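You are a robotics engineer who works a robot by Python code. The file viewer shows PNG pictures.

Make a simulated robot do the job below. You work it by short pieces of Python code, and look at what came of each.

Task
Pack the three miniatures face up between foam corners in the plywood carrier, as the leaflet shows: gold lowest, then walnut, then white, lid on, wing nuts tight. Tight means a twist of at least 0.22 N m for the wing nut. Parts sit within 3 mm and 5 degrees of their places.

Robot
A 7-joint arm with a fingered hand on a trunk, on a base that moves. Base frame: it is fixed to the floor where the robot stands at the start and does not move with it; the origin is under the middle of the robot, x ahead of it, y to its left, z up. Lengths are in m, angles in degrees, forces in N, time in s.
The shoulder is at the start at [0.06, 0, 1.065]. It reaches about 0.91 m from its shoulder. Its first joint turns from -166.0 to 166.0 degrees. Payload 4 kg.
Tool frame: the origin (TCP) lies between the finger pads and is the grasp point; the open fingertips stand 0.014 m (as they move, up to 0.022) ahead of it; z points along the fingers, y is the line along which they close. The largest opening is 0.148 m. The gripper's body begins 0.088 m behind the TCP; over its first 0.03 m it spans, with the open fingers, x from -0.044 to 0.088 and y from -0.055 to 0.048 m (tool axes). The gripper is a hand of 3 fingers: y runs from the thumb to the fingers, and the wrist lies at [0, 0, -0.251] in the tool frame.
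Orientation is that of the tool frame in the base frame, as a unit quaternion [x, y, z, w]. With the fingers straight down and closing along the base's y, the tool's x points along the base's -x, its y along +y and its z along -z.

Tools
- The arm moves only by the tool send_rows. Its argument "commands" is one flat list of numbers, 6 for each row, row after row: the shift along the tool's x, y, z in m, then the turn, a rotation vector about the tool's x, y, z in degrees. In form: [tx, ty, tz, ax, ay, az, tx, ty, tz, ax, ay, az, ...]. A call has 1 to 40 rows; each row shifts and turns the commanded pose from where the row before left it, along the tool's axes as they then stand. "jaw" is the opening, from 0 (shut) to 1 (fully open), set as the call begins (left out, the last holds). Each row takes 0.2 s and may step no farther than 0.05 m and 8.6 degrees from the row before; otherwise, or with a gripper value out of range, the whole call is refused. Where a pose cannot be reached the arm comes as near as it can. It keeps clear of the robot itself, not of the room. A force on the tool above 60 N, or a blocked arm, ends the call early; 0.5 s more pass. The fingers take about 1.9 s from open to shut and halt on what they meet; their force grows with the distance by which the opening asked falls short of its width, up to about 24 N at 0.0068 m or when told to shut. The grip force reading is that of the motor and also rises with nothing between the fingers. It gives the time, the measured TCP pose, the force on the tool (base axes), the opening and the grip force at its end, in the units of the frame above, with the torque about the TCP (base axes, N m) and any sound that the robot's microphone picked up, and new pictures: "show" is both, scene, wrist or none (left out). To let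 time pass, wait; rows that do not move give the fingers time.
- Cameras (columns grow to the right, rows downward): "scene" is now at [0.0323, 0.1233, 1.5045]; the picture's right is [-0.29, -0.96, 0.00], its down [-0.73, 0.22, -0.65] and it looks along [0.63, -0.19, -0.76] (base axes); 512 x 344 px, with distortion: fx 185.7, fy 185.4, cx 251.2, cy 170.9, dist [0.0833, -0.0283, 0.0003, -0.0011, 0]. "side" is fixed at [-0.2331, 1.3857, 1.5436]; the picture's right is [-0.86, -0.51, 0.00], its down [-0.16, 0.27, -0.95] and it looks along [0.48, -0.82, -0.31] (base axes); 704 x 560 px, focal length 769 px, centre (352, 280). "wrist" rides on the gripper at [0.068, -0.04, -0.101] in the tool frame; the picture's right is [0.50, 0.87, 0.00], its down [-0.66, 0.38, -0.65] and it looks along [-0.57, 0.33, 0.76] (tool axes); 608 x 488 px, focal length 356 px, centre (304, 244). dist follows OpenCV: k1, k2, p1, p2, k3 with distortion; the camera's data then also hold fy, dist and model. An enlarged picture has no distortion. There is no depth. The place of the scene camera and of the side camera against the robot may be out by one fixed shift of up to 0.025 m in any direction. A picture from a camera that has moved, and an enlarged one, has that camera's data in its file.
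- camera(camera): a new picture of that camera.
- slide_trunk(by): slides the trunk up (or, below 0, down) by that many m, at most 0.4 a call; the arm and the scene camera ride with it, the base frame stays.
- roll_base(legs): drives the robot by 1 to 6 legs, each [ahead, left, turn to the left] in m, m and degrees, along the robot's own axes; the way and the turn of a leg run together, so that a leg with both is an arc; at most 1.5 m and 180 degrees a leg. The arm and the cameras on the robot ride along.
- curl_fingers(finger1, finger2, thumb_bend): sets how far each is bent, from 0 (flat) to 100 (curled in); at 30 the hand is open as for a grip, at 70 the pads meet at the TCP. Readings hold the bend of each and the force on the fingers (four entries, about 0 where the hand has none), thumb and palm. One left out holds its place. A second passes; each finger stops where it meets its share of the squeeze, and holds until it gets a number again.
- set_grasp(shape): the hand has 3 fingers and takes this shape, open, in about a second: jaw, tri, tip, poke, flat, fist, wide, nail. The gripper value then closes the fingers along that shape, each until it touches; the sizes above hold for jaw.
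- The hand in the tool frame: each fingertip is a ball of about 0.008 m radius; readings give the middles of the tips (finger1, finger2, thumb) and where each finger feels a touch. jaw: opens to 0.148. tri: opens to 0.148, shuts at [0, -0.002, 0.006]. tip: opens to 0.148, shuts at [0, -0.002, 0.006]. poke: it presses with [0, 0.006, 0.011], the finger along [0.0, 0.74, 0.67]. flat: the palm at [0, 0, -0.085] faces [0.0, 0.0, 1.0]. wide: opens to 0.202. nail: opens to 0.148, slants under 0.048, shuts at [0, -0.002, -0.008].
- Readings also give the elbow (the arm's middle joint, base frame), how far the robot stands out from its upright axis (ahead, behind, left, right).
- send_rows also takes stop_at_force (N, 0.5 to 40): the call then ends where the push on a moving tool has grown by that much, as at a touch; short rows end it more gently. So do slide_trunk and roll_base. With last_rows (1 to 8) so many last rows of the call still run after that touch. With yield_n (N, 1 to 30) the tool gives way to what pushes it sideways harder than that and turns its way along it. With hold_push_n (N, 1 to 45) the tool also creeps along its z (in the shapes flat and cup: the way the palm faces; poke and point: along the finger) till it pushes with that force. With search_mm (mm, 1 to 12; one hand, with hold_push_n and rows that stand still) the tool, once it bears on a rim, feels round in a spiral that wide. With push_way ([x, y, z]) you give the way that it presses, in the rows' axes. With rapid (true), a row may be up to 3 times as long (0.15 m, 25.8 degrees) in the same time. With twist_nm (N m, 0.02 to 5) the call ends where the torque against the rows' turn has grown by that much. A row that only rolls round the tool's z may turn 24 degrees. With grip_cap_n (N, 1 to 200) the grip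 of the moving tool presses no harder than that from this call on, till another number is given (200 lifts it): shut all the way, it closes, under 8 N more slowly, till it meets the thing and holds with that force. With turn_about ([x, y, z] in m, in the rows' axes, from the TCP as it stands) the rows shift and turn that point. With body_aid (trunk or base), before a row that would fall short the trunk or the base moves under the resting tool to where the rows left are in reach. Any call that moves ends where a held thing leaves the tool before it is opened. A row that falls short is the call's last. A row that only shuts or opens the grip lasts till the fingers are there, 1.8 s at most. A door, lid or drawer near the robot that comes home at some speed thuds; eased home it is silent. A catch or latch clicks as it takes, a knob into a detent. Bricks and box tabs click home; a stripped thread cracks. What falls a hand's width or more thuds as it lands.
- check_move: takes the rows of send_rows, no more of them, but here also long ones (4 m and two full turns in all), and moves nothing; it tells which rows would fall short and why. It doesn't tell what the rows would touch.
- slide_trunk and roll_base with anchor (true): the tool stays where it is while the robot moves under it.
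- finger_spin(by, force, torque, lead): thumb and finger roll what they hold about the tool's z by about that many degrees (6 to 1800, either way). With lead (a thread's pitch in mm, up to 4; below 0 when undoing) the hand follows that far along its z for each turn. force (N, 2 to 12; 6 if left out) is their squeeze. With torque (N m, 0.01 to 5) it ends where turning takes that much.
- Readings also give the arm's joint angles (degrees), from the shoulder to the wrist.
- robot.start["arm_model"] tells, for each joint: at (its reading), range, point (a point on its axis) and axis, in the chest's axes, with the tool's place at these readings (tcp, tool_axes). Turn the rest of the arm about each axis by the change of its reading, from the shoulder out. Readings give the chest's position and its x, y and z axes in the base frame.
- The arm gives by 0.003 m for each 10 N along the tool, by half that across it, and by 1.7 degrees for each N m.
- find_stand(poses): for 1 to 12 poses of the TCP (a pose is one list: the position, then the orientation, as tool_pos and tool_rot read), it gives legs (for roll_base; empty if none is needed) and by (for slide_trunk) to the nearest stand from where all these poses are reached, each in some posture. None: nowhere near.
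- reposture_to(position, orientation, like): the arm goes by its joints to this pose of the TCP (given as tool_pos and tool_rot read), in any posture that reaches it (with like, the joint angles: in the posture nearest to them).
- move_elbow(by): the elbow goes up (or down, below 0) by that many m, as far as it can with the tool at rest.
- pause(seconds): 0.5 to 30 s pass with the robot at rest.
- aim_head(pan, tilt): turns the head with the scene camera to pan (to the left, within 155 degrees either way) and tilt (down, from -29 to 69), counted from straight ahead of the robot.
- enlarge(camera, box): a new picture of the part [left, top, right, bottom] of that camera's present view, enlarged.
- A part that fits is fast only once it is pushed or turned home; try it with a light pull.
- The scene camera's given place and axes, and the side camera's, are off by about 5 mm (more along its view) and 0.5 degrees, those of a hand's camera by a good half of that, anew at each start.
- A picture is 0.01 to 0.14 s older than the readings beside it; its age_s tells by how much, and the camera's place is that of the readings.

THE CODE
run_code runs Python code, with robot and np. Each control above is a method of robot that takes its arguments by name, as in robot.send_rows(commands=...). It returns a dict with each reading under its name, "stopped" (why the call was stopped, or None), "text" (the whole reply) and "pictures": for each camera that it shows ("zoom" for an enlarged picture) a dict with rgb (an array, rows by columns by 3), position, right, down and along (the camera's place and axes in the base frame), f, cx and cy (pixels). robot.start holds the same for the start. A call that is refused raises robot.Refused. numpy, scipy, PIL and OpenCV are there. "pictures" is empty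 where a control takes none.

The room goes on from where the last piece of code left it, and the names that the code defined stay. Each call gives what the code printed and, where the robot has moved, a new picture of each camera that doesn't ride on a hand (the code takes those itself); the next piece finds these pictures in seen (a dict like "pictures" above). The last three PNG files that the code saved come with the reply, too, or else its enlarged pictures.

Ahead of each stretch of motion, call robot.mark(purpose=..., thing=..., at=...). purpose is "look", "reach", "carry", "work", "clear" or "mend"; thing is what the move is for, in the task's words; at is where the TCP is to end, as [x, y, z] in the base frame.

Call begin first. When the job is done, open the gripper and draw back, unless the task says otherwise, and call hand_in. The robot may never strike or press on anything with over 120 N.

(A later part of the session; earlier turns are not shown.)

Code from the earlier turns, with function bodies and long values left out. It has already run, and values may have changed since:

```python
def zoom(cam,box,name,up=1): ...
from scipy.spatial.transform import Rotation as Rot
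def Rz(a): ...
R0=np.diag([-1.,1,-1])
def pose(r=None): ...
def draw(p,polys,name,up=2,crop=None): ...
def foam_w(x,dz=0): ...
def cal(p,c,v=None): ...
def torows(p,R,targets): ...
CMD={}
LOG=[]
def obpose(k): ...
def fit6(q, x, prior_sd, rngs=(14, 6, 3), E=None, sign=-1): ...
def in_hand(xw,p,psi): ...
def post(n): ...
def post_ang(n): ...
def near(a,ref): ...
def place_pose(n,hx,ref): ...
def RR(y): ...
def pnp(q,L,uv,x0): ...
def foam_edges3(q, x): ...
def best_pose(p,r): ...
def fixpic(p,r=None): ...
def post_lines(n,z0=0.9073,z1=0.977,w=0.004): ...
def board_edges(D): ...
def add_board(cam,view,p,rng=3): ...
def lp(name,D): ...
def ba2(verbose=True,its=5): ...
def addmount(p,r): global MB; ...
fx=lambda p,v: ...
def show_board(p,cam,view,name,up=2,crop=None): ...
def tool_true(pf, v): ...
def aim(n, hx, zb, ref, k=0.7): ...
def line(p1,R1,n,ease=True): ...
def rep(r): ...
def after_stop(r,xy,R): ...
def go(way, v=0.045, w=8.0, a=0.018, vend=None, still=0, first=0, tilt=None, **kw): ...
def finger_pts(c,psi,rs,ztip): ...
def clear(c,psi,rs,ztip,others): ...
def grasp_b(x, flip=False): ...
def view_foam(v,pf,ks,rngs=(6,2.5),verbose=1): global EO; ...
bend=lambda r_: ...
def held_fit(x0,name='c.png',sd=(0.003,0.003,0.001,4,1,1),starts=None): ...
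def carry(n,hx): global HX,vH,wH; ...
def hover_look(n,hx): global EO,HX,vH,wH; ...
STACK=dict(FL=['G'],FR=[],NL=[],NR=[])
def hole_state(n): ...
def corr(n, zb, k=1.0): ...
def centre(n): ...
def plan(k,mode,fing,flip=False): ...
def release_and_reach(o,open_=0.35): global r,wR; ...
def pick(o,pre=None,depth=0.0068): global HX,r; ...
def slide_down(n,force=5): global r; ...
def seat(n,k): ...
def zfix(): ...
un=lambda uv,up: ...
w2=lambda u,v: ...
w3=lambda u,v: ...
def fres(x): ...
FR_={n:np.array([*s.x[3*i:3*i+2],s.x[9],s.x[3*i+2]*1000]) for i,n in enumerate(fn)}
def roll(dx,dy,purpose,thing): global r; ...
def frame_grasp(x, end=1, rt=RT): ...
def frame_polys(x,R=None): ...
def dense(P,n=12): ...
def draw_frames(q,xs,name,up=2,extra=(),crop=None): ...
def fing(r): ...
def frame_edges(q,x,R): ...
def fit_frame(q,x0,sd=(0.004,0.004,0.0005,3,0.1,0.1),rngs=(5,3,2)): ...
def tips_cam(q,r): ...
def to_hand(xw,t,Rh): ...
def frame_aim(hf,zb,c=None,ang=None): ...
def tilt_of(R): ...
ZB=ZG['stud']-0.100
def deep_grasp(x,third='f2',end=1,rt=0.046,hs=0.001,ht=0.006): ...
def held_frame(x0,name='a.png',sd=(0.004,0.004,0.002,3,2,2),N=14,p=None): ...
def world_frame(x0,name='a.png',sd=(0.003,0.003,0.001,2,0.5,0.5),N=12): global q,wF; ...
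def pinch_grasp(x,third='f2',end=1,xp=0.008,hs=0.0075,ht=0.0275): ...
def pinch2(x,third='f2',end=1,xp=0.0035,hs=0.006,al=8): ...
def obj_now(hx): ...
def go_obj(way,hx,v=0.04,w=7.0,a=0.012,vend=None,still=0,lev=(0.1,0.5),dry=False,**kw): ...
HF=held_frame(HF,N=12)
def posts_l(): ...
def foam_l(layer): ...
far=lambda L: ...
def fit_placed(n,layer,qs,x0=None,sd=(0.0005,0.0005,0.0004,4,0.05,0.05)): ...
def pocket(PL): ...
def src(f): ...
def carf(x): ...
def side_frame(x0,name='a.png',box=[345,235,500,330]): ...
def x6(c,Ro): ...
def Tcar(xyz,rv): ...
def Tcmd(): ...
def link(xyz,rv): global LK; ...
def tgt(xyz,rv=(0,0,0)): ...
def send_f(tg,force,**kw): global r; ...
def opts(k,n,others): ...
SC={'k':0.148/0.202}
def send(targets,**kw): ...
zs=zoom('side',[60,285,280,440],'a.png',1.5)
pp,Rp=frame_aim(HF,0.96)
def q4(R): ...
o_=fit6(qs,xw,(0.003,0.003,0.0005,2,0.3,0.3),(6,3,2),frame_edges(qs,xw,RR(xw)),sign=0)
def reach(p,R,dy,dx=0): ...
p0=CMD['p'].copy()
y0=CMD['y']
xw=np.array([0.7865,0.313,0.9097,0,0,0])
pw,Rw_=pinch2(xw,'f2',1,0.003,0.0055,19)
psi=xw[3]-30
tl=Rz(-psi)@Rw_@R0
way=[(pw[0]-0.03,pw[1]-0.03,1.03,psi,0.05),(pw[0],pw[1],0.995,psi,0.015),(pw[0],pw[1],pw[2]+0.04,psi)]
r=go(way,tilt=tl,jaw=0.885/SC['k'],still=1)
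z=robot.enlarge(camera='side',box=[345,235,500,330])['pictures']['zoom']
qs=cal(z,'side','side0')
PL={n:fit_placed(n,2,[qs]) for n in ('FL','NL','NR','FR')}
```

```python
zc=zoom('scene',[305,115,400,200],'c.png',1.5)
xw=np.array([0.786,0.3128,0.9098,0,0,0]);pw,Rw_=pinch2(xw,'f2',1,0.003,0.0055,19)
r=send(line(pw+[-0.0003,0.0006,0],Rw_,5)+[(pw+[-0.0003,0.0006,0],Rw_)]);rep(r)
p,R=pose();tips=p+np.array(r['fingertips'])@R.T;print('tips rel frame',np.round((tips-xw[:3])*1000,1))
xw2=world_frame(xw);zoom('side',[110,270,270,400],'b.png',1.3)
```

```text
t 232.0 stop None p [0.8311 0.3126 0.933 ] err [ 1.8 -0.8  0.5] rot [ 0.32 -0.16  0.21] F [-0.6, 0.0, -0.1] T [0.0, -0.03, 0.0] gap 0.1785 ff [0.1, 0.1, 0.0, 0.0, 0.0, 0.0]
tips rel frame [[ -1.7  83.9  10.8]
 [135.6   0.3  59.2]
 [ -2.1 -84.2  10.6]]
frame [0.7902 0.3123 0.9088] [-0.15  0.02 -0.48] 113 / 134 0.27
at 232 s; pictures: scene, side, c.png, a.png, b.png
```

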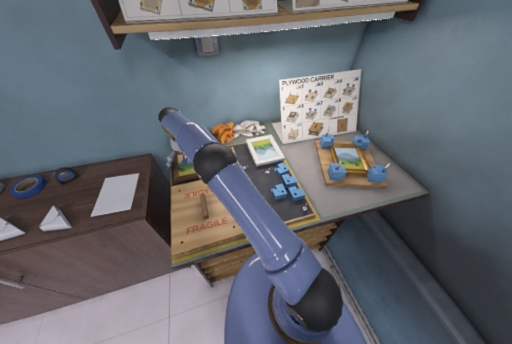

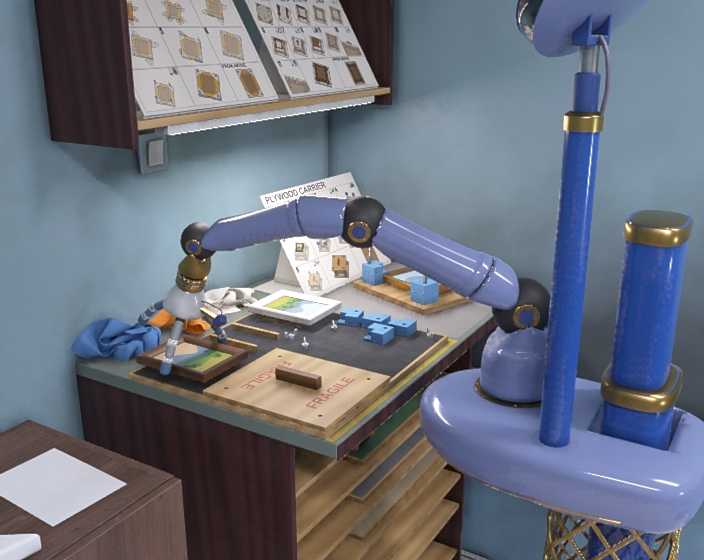

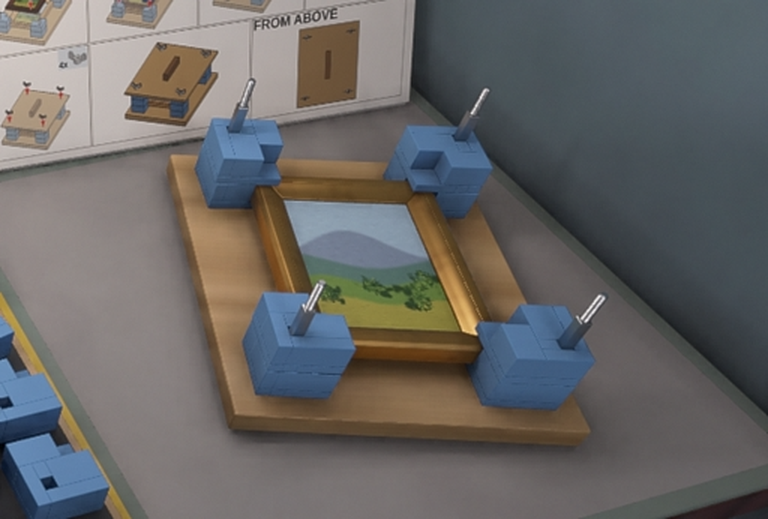

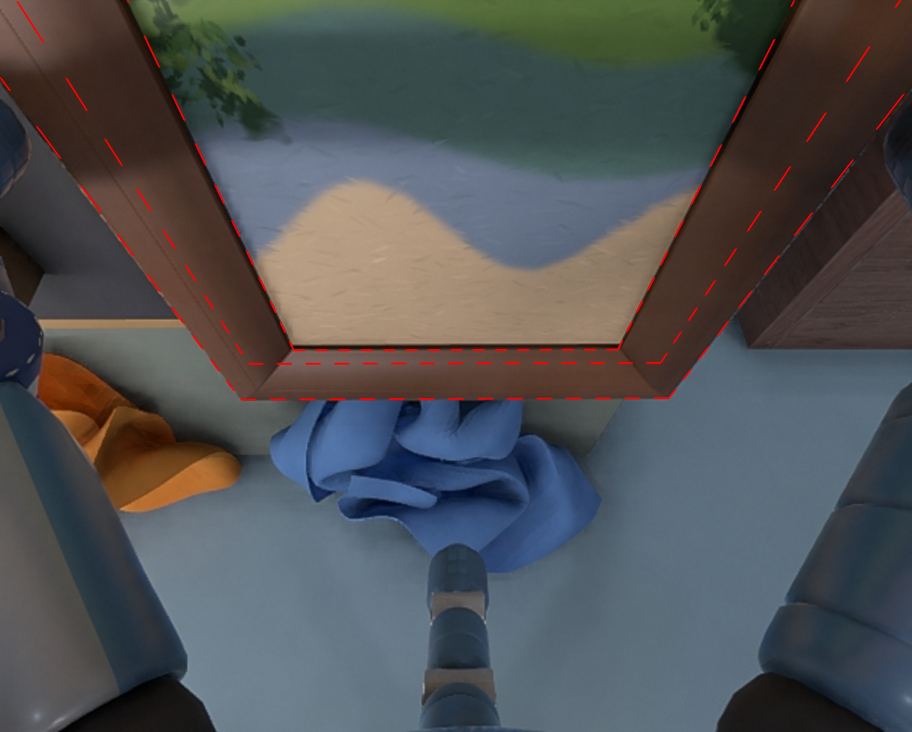

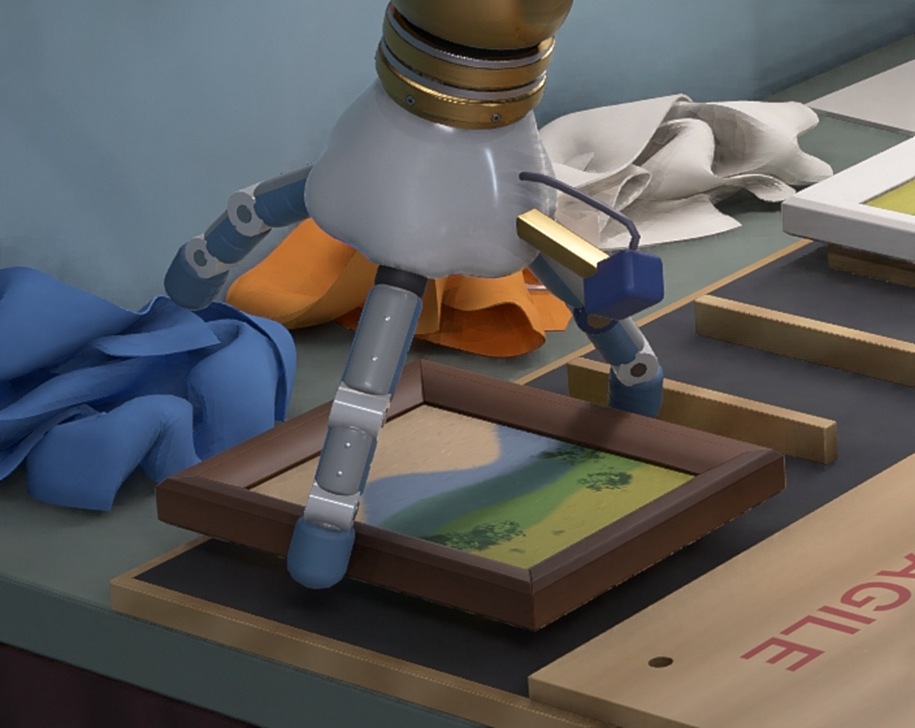

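```python
r=send([(CMD['p'],CMD['R'])]*5,jaw=0.0,grip_cap_n=15);rep(r);fing(r)
p,R=pose();tips=p+np.array(r['fingertips'])@R.T;print('tips rel frame',np.round((tips-xw[:3])*1000,1))
HW0=to_hand(xw,p,R@R0);print(HW0);HW=held_frame(HW0);zoom('side',[110,270,270,400],'b.png',1.3)
```

```text
t 234.1 stop None p [0.831  0.3125 0.9334] err [ 1.7 -0.9  0.9] rot [ 0.32 -0.16  0.21] F [0.4, 0.6, 0.5] T [0.03, 0.01, -0.01] gap 0.1508 ff [0.2, 0.0, 0.0, 0.0, 0.1, 0.0]
bend [22.0, 36.0, 17.0] r [0.0922, 0.0705, 0.0913] [[0.0795, 0.0467, 0.0003], [-0.0612, 0.0349, 0.0068], [0.001, -0.0913, 0.0003]] ff [0.2, 0.0, 0.0, 0.0, 0.1, 0.0] None
tips rel frame [[  1.8  79.8   8.8]
 [113.8  -0.5  40.3]
 [  1.4 -78.9   7.6]]
[-0.0437 -0.0248 -0.0075 29.7824 -9.8496 16.4372]
frame in hand [-40.2 -23.6 -10.1] [29.73 -9.59 15.84] 120 / 134 0.25
at 234 s; pictures: scene, side, a.png, b.png
```

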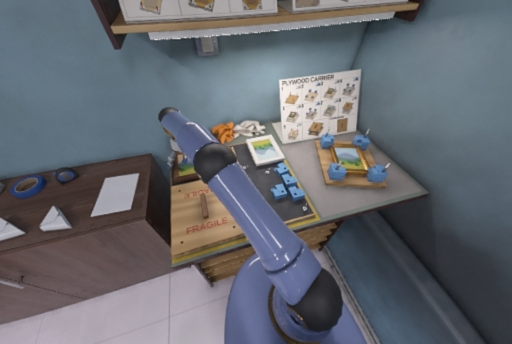

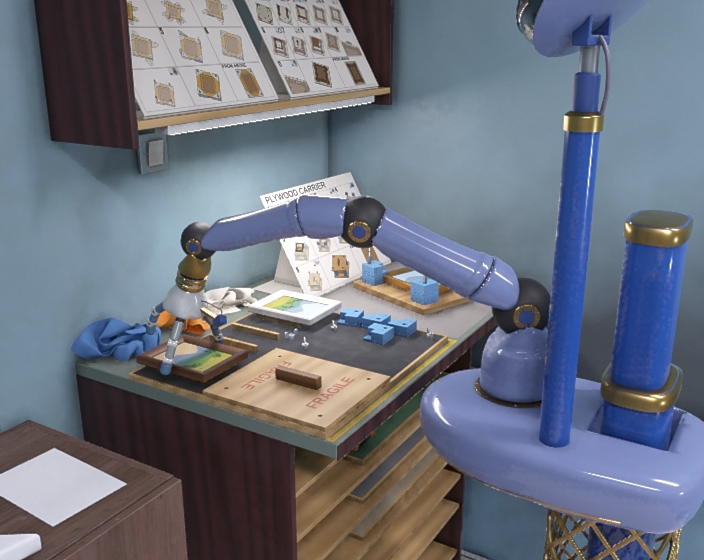

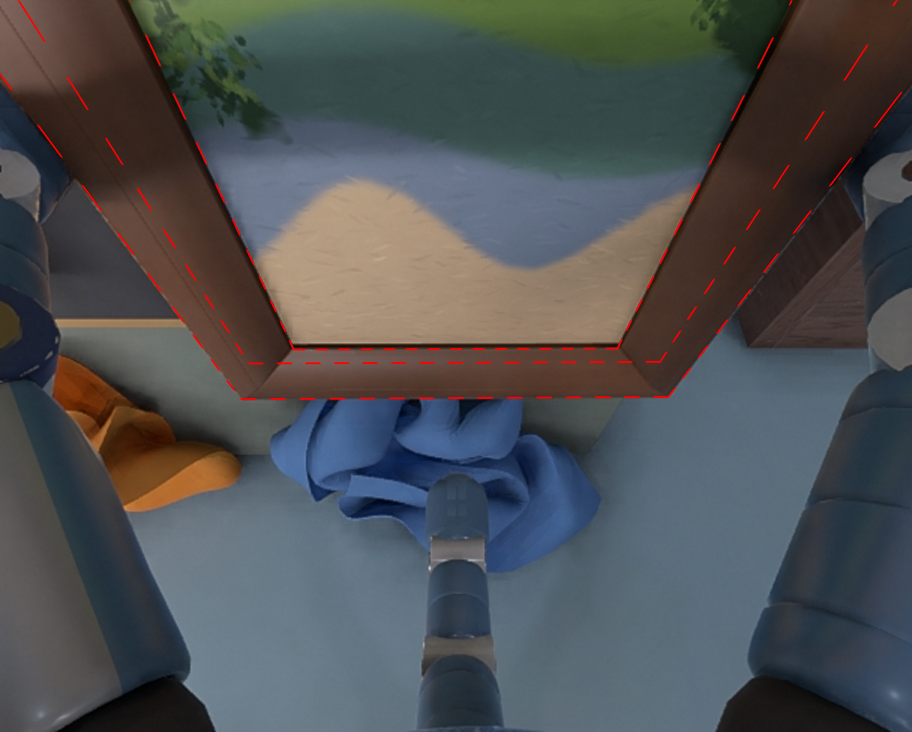

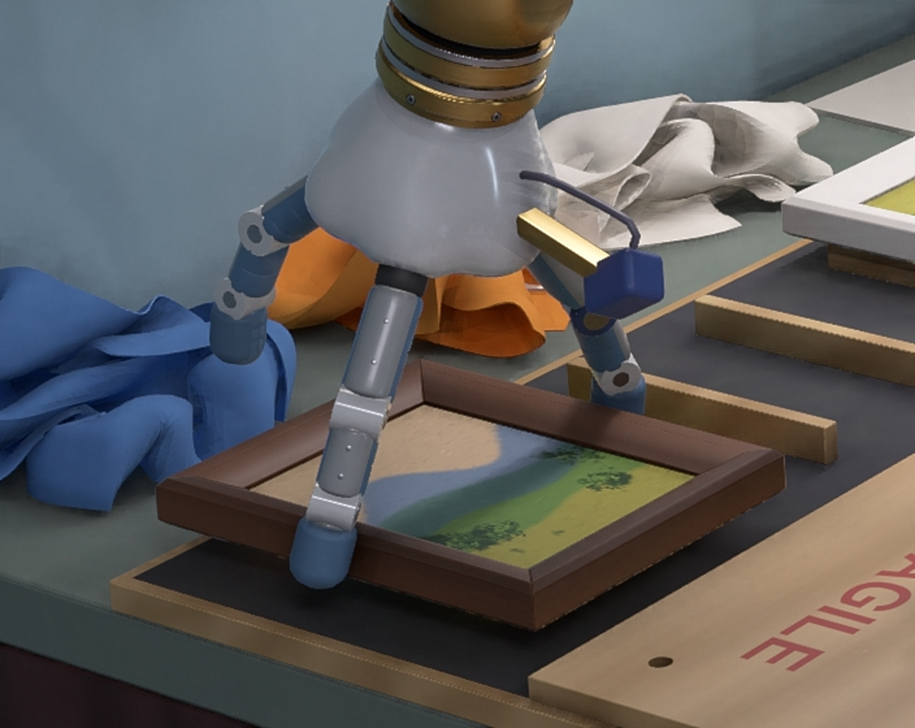

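```python
r=send([(CMD['p'],CMD['R'])]*6);rep(r);fing(r)
p,R=pose();tips=p+np.array(r['fingertips'])@R.T;print('tips rel frame',np.round((tips-xw[:3])*1000,1))
HW=held_frame(HW0);zoom('side',[110,270,270,400],'b.png',1.3)
```

```text
t 235.8 stop None p [0.8309 0.3125 0.9334] err [ 1.6 -0.9  0.9] rot [ 0.32 -0.16  0.21] F [0.1, -0.5, 0.3] T [0.0, 0.0, -0.04] gap 0.1312 ff [0.2, 0.1, 0.0, 0.0, 0.2, 0.0]
bend [22.0, 49.0, 31.0] r [0.0922, 0.0479, 0.0913] [[0.0795, 0.0467, 0.0003], [-0.0413, 0.0242, 0.0059], [0.001, -0.0913, 0.0003]] ff [0.2, 0.1, 0.0, 0.0, 0.2, 0.0] None
tips rel frame [[  1.7  79.8   8.8]
 [ 92.1   0.1  33.7]
 [  1.3 -78.9   7.6]]
frame in hand [-40.2 -23.6 -10. ] [29.74 -9.56 15.89] 121 / 134 0.27
at 236 s; pictures: scene, side, a.png, b.png
```

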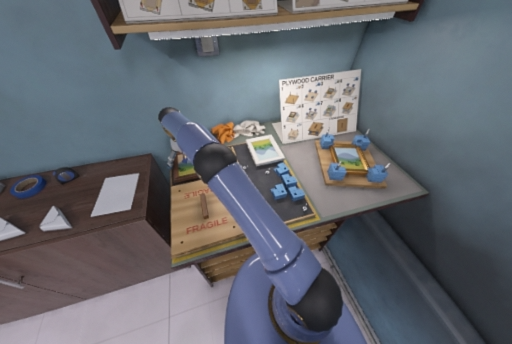

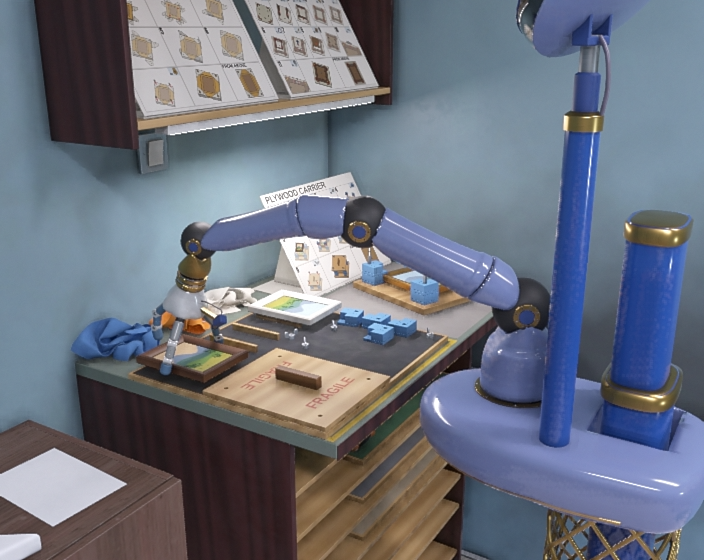

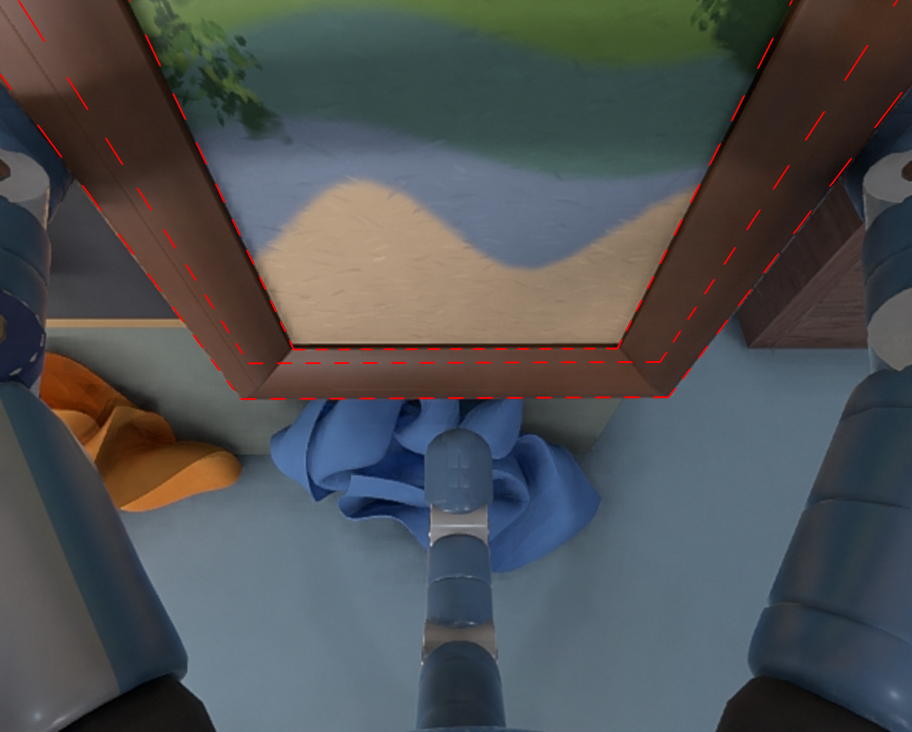

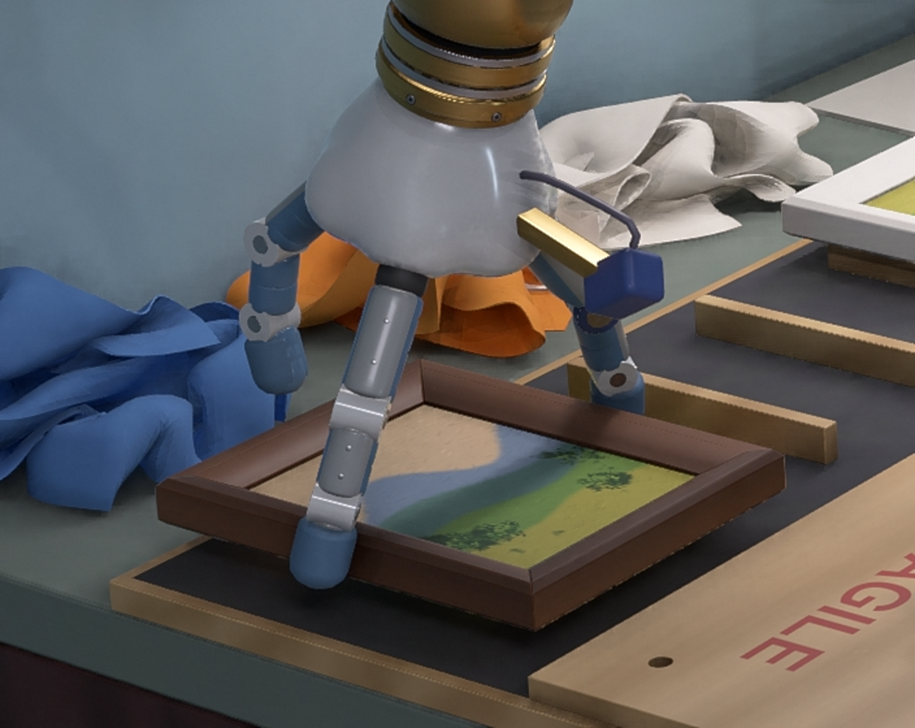

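```python
for c_,l in LOG:
    if 120<l['time_s']<153 and l.get('shape')=='wide': print(l['time_s'],l['bend'],l['finger forces'],l['finger_gap'],l['gripper_force'],[round(float(np.hypot(*t[:2])),4) for t in l['fingertips']])
print(r['text'])
```

```text
131.9 [17.0, 17.0, 13.0] [0.0, 0.1, 0.1, 0.0, 0.0, 0.0] 0.1805 0.1 [0.0988, 0.0972, 0.0972]
133.4 [27.0, 42.0, 32.0] [15.0, 0.0, 0.0, 0.1, 15.5, 0.1] 0.1443 4.9 [0.0859, 0.0577, 0.0889]
134.9 [28.0, 32.0, 25.0] [2.0, 0.1, 0.1, 0.0, 2.1, 0.0] 0.1498 2.4 [0.0846, 0.0776, 0.0845]
137.5 [17.0, 17.0, 12.0] [0.0, 0.0, 0.0, 0.0, 0.0, 0.0] 0.1782 0.1 [0.0979, 0.0965, 0.098]
139.2 [17.0, 17.0, 12.0] [0.0, 0.1, 0.0, 0.0, 0.1, 0.0] 0.1782 0.1 [0.0979, 0.0965, 0.098]
140.3 [25.0, 36.0, 20.0] [3.8, 0.0, 0.1, 0.1, 3.7, 0.1] 0.154 24.3 [0.0883, 0.0712, 0.0896]
142.9 [27.0, 52.0, 32.0] [21.2, 0.0, 0.0, 0.0, 21.6, 0.0] 0.1222 15.6 [0.0861, 0.0396, 0.087]
145.8 [25.0, 51.0, 32.0] [19.3, 0.1, 0.0, 0.1, 18.8, 0.0] 0.1236 15.5 [0.0873, 0.0425, 0.0877]
152.3 [26.0, 51.0, 32.0] [19.4, 0.0, 0.0, 0.0, 19.0, 0.1] 0.123 14.6 [0.0866, 0.0425, 0.0877]
time_s: 235.8
tool_pos: [0.8309, 0.3125, 0.9334]
tool_rot: [0.254, 0.953, 0.046, 0.16]
ft_force: [0.1, -0.5, 0.3]
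mean force: [-0.06, -0.12, -0.11]
wrist_torque: [0.0, 0.0, -0.04]
finger_gap: 0.1312
gripper_force: 0.0
shape: wide
bend: [22.0, 49.0, 31.0]
finger forces: [0.2, 0.1, 0.0, 0.0, 0.2, 0.0]
fingertips: [[0.0795, 0.0467, 0.0003], [-0.0413, 0.0242, 0.0059], [0.001, -0.0913, 0.0003]]
joint angles: [-27.8, 56.0, -12.2, 50.6, 3.8, 56.1, -39.4]
elbow: [0.4449, 0.2076, 1.2234]
joints allow a turn about the tool's z of: [230.0, -150.0]
trunk travel left (down, up): [-0.5, 0.09]
robot x, y, heading: [0.1162, 0.0737, -0.2]
stands out: [0.777, 0.353, 0.332, 0.314]
chest position: [0.1164, 0.0736, 1.0654]
chest axes: [[1.0, -0.0015, -0.0001], [0.0015, 1.0, -0.0001], [0.0001, 0.0001, 1.0]]
head pan, tilt: [-16.7, 49.2]
at 236 s; pictures: none, as the robot has not moved
```

```python
r=send([(CMD['p'],CMD['R'])]*5);rep(r);fing(r)
p,R=pose();tips=p+np.array(r['fingertips'])@R.T;print('tips rel frame',np.round((tips-xw[:3])*1000,1),r['gripper_force'])
HW=held_frame(HW0);zoom('side',[110,270,270,400],'b.png',1.3)
```

```text
t 237.3 stop None p [0.8309 0.3125 0.9335] err [ 1.6 -0.9  1. ] rot [ 0.32 -0.16  0.21] F [-0.6, 0.9, 0.5] T [0.01, 0.0, 0.0] gap 0.1183 ff [0.2, 0.0, 0.0, 0.0, 0.4, 0.0]
bend [22.0, 60.0, 33.0] r [0.0922, 0.0277, 0.0913] [[0.0795, 0.0467, 0.0003], [-0.0239, 0.014, 0.0067], [0.001, -0.0913, 0.0003]] ff [0.2, 0.0, 0.0, 0.0, 0.4, 0.0] [None, None, [0.0043, -0.0826, -0.0049]]
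tips rel frame [[  1.7  79.8   8.9]
 [ 73.3  -0.   26.5]
 [  1.3 -78.9   7.7]] 0.0
frame in hand [-40.8 -24.7  -8.4] [29.68 -9.69 16.06] 97 / 134 0.15
at 237 s; pictures: scene, side, a.png, b.png
```

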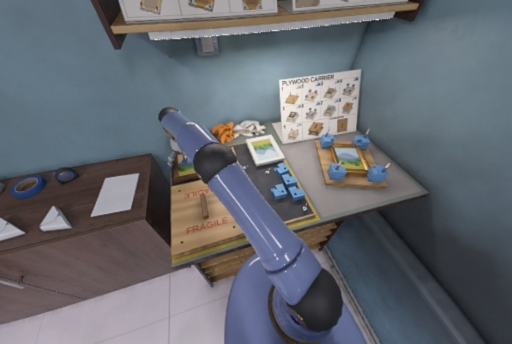

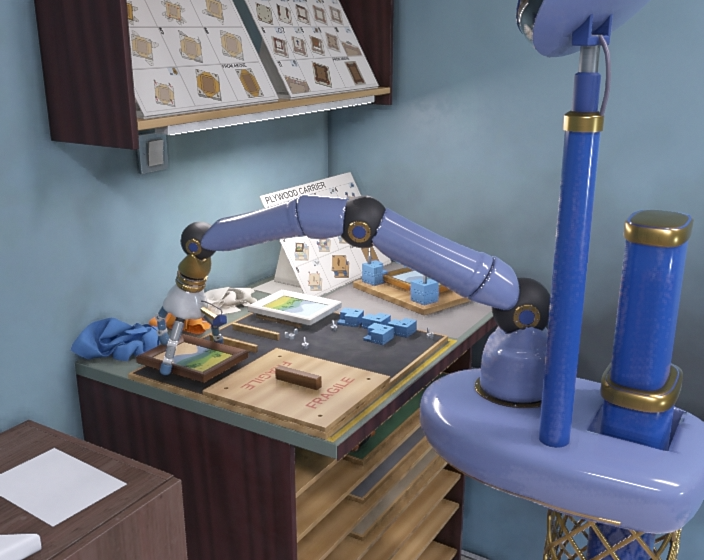

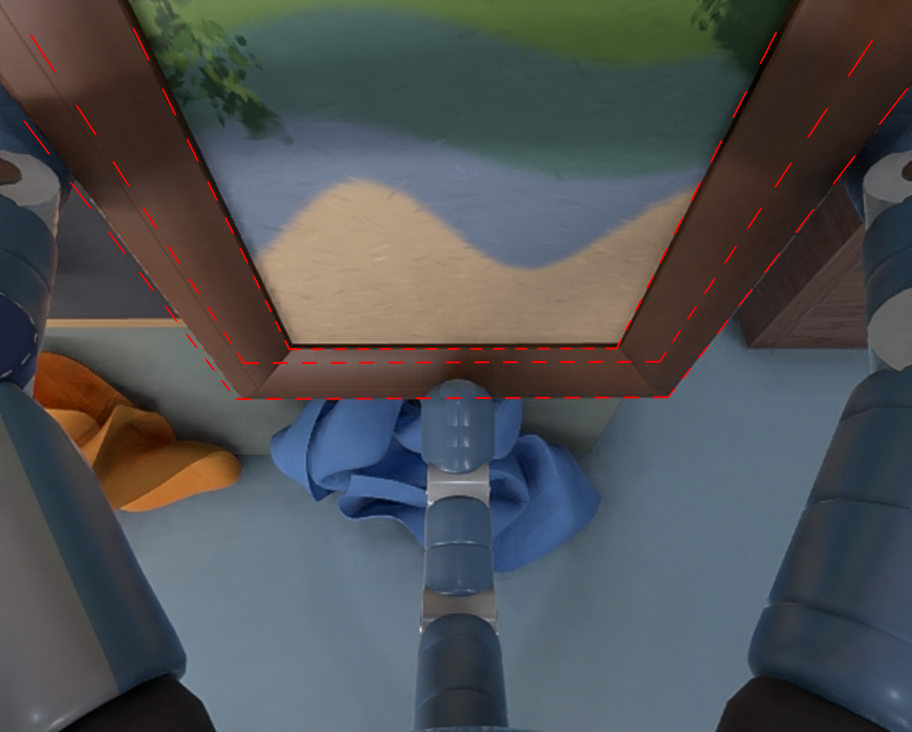

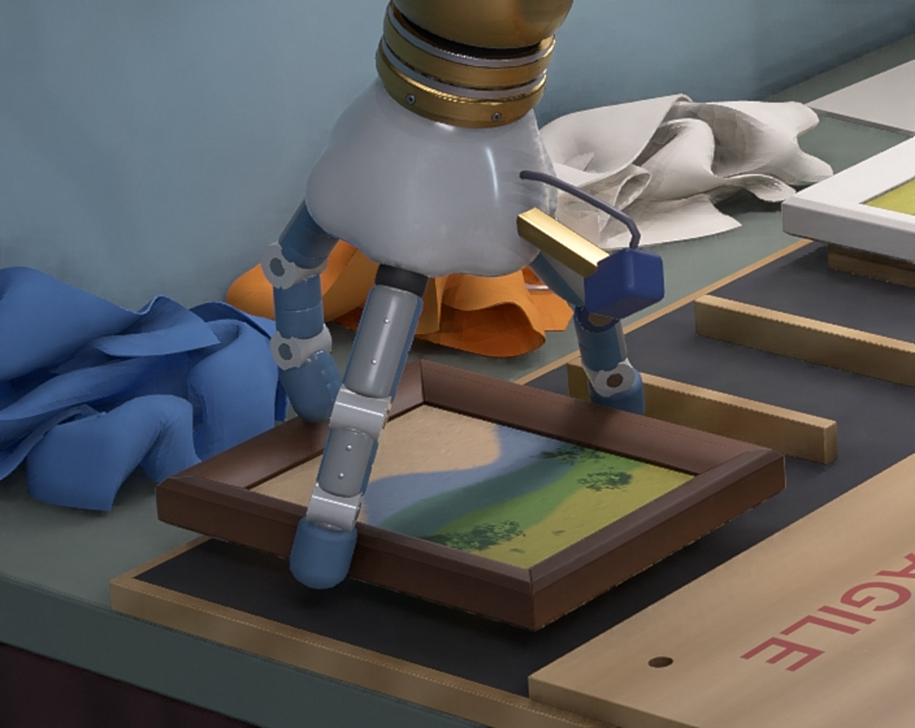

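```python
r=send([(CMD['p'],CMD['R'])]*7);rep(r);fing(r)
p,R=pose();tips=p+np.array(r['fingertips'])@R.T;print('tips rel frame',np.round((tips-xw[:3])*1000,1),r['gripper_force'])
HW=held_frame(HW0);zoom('side',[110,270,270,400],'b.png',1.3)
```

```text
t 239.2 stop None p [0.8304 0.3121 0.9325] err [ 1.1 -1.3  0. ] rot [0.02 0.04 0.16] F [-1.1, -0.1, 0.2] T [-0.14, 0.05, 0.02] gap 0.0958 ff [21.2, 0.0, 0.0, 0.0, 22.6, 0.0]
bend [22.0, 80.0, 38.0] r [0.0911, 0.0116, 0.079] [[0.0747, 0.0521, 0.0002], [0.0096, -0.0065, -0.006], [0.0, -0.079, 0.0042]] ff [21.2, 0.0, 0.0, 0.0, 22.6, 0.0] [[0.0723, 0.0483, -0.0039], None, [0.0034, -0.0726, -0.0026]]
tips rel frame [[  7.7  81.7  10. ]
 [ 31.5  -1.6  24.6]
 [  8.6 -69.2   5.9]] 14.5
frame in hand [-44.4 -21.9  -7.4] [29.98 -7.19 14.27] 54 / 134 0.14
at 239 s; pictures: scene, side, a.png, b.png
```

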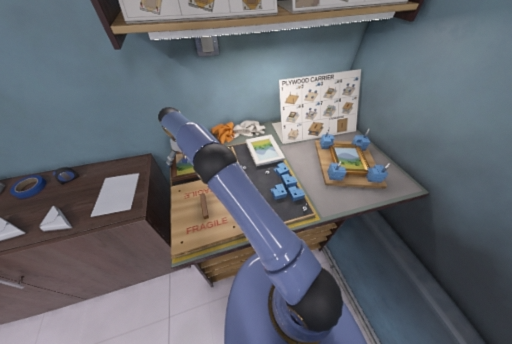

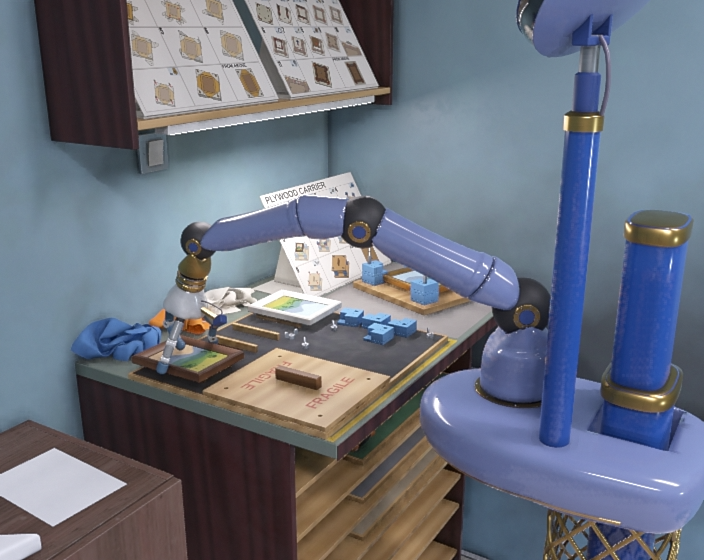

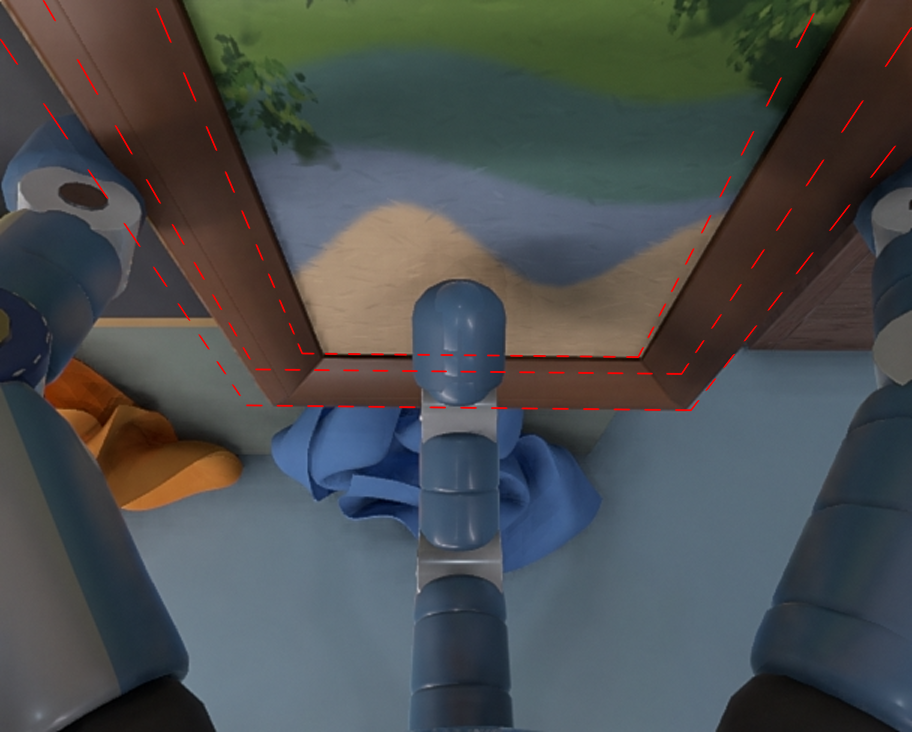

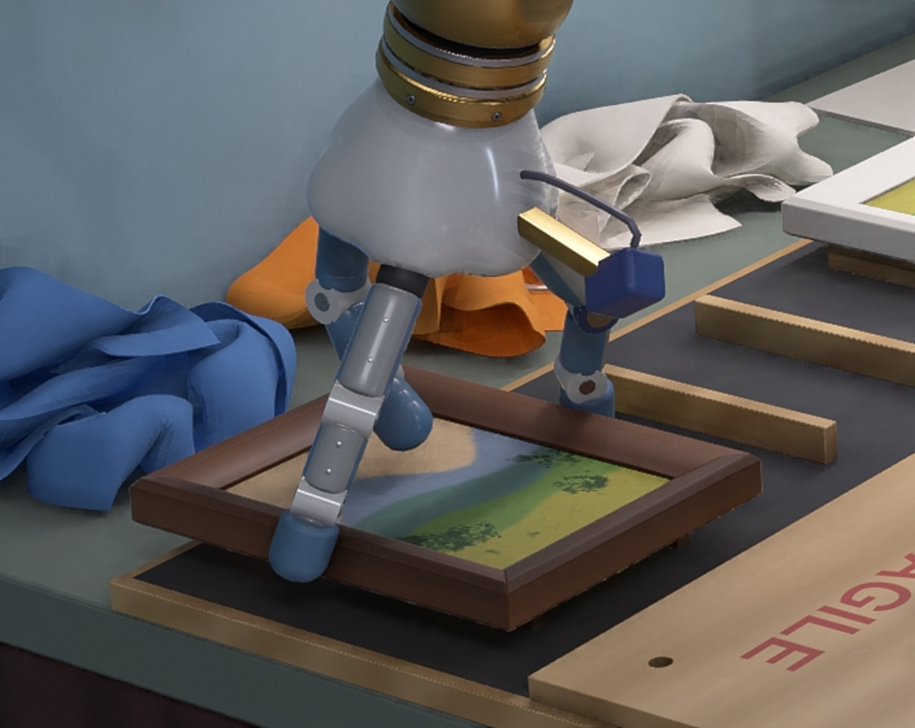

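```python
xg=xw+[0.0065,0.006,0.001,0,0.5,0]
def side_fit(x0,box,name='b.png',sd=(0.002,0.002,0.0015,1.5,1.5,1.5)):
    z=robot.enlarge(camera='side',box=box)['pictures']['zoom'];q=cal(z,'side','side0');x0=np.r_[x0,0,0][:6]
    o=fit6(q,x0,sd,(8,4,3,2),frame_edges(q,x0,RR(x0)),sign=0)
    if name: draw_frames(q,[(o[0],RR(o[0]))],name,1.3)
    print('side',np.round(o[0][:3],4),np.round(o[0][3:],2),o[1],round(o[2],2));return o[0]
xs=side_fit(xg,[110,270,270,400])
p,R=pose();HW0=to_hand(xs,p,R@R0);print(HW0);HW=held_frame(HW0)
T_=[p+R@np.array(t) for t in (r['touch'][0],r['touch'][2])];print('touch in frame',[np.round(RR(xs).T@(t-xs[:3])*1000,1) for t in T_])
```

```text
side [0.7936 0.3212 0.9104] [ 0.76  1.04 -0.52] 119 0.28
[-0.0409 -0.013  -0.009  30.6352 -8.3478 16.4672]
frame in hand [-40.4 -14.   -9.9] [29.89 -8.61 16.58] 107 / 141 0.2
touch in frame [array([-0.1, 69. , 12.1]), array([ -1.9, -70.1,  13.1])]
at 239 s; pictures: b.png, a.png
```

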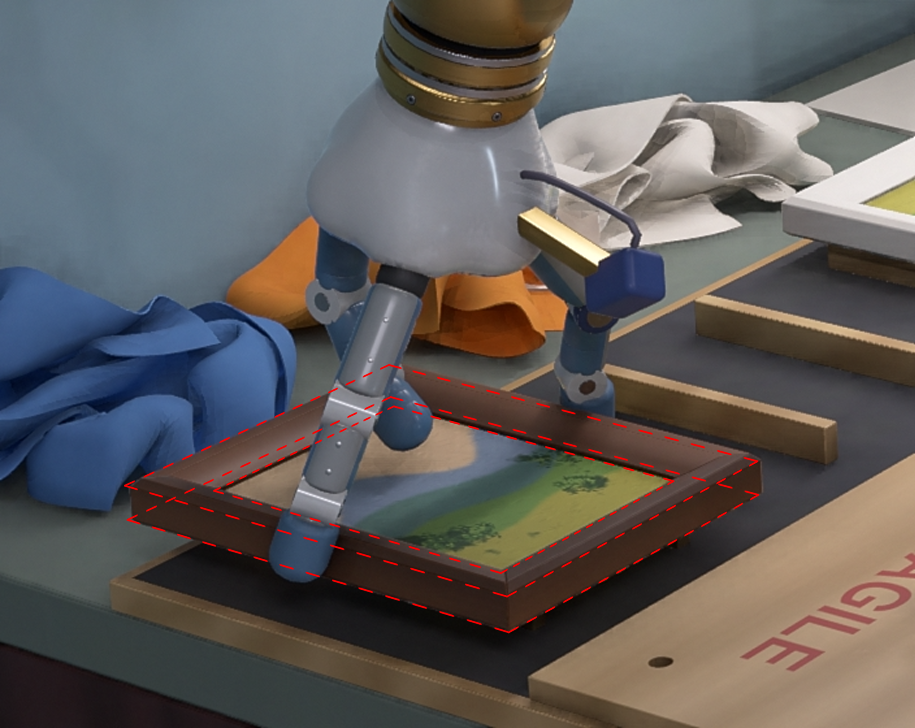

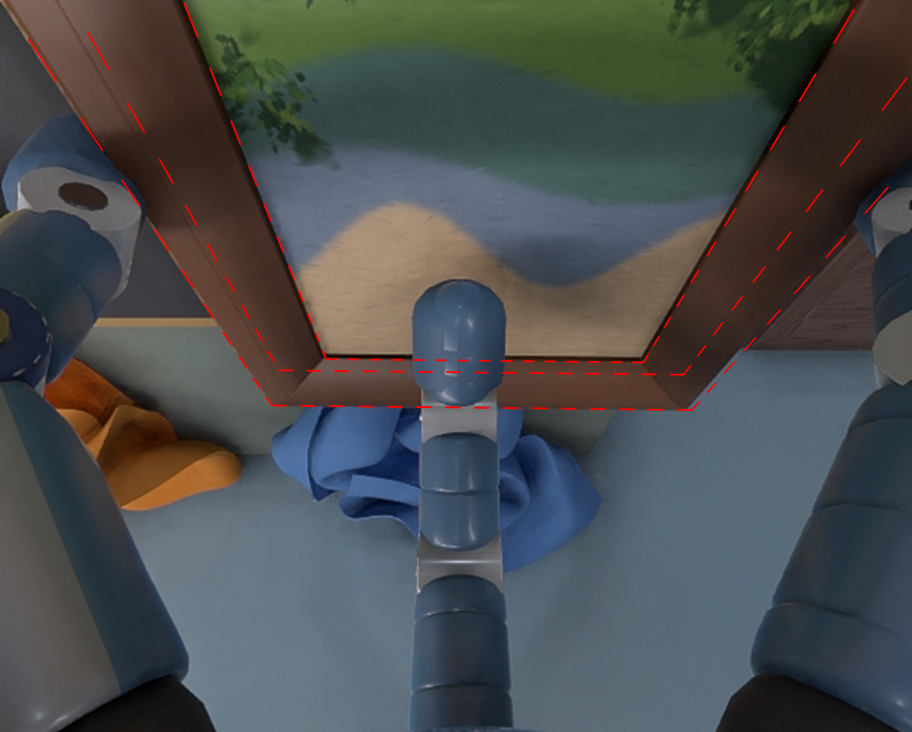

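```python
pp,Rp=frame_aim(HW0,ZB+0.0255+0.006)
robot.mark(purpose='carry',thing='walnut miniature',at=[float(v) for v in pp])
r=send(line(CMD['p']+[0,0,0.012],CMD['R'],3)+[(CMD['p']+[0,0,0.012],CMD['R'])]*2);rep(r);fing(r)
p,R=pose();Rh=R@R0;xs=side_fit(x6(p+Rh@HW0[:3],Rh@RR(HW0)),[110,270,270,400]);HW1=to_hand(xs,p,Rh);print(HW1);HW=held_frame(HW1)
```

```text
t 240.5 stop None p [0.8323 0.3125 0.9443] err [ 3.  -0.9 -0.2] rot [ 0.18 -0.24  0.18] F [-0.9, 0.5, -3.3] T [-0.02, -0.06, -0.02] gap 0.0956 ff [23.0, 0.0, 0.1, 0.0, 23.4, 0.0]
bend [22.0, 80.0, 38.0] r [0.0911, 0.0116, 0.079] [[0.0747, 0.0521, 0.0002], [0.0096, -0.0065, -0.006], [0.0, -0.079, 0.0042]] ff [23.0, 0.0, 0.1, 0.0, 23.4, 0.0] [[0.0715, 0.0486, -0.0044], None, [0.0016, -0.0738, -0.0028]]
side [0.7944 0.3214 0.9219] [ 0.71  1.28 -2.3 ] 130 0.31
[-0.0418 -0.0138 -0.0087 30.5297 -7.5273 15.2036]
frame in hand [-38.7 -13.8 -11.7] [29.86 -7.74 15.17] 118 / 140 0.3
at 241 s; pictures: scene, side, b.png, a.png
```

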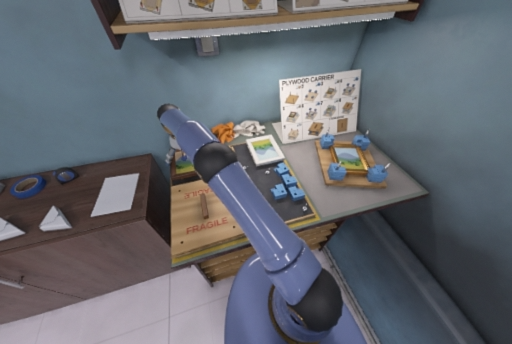

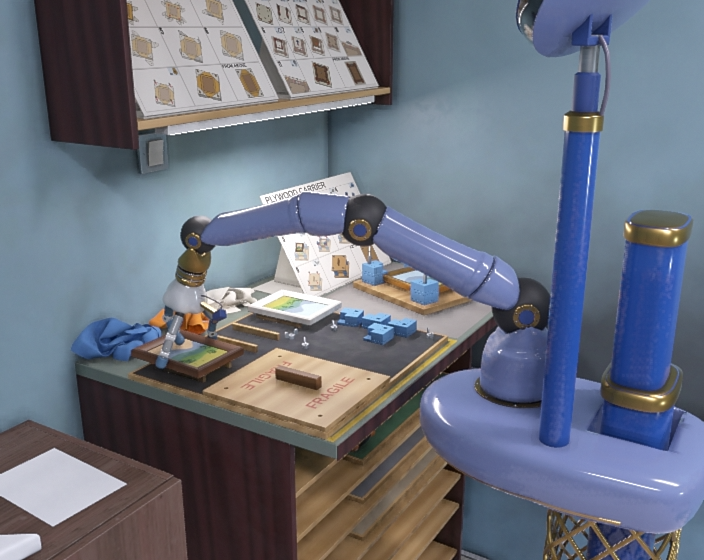

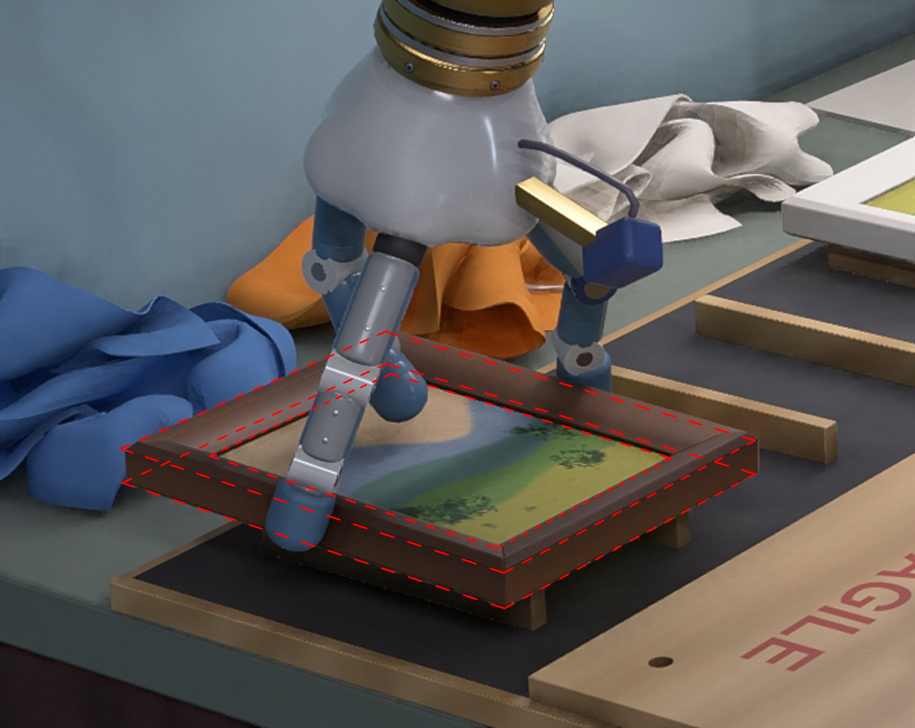

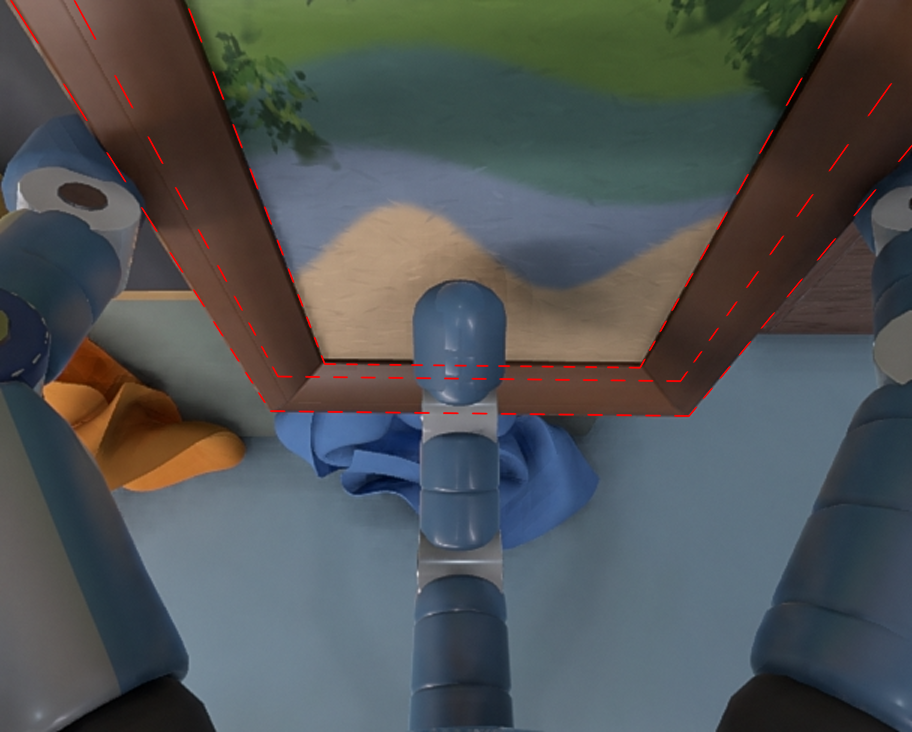

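```python
HW=np.r_[(HW1[:3]*0.7+HW[:3]*0.3),(HW1[3:]+HW[3:])/2];car=obpose('car');Rc=Rz(car[3])
cx,cy=car[:2]+(Rc@[-0.0005,0.001,0])[:2]
way=[(0.785,0.315,0.975,0.7,0.03),(0.66,0.10,1.027,-5,0.1),(cx,cy,1.027,car[3],0.025),(cx,cy,0.958,car[3])]
r=go_obj(way,HW,vend=0.006,still=1);fing(r)
p,R=pose();Rh=R@R0;xm=x6(p+Rh@HW[:3],Rh@RR(HW));print('from readings',carf(xm))
HW2=held_frame(HW,'b.png');xm2=x6(p+Rh@HW2[:3],Rh@RR(HW2));print('wrist',carf(xm2))
xs=side_fit(xm,[345,225,500,330],'a.png');print('side',carf(xs))
zc=zoom('scene',[305,115,400,200],'c.png',1.5)
```

```text
t 246.6 stop None p [ 0.6417 -0.4087  0.9764] err [ 2.1 -0.3 -3.3] rot [ 0.24 -0.15  0.04] F [-0.3, -0.1, -2.1] T [-0.03, -0.11, 0.01] gap 0.0956 ff [22.9, 0.0, 0.0, 0.0, 23.0, 0.0]
bend [23.0, 80.0, 38.0] r [0.0912, 0.0116, 0.0784] [[0.0751, 0.0518, 0.0004], [0.0096, -0.0065, -0.006], [-0.0002, -0.0784, 0.0033]] ff [22.9, 0.0, 0.0, 0.0, 23.0, 0.0] [[0.072, 0.0467, -0.0034], None, [0.0018, -0.0729, -0.0016]]
from readings (array([ 1.55,  1.53, 54.27]), array([ 0.28, -0.05,  0.04]))
frame in hand [-38.8 -14.6 -12.8] [29.81 -8.2  15.01] 117 / 140 0.31
wrist (array([ 3.88, -0.28, 51.64]), array([-0.3 ,  0.08, -0.43]))
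side [ 0.6094 -0.3871  0.9543] [-19.49  -0.21  -0.15] 101 0.31
side (array([ 1.34,  2.01, 53.9 ]), array([-0.15, -0.21,  0.96]))
at 247 s; pictures: scene, side, b.png, a.png, c.png
```

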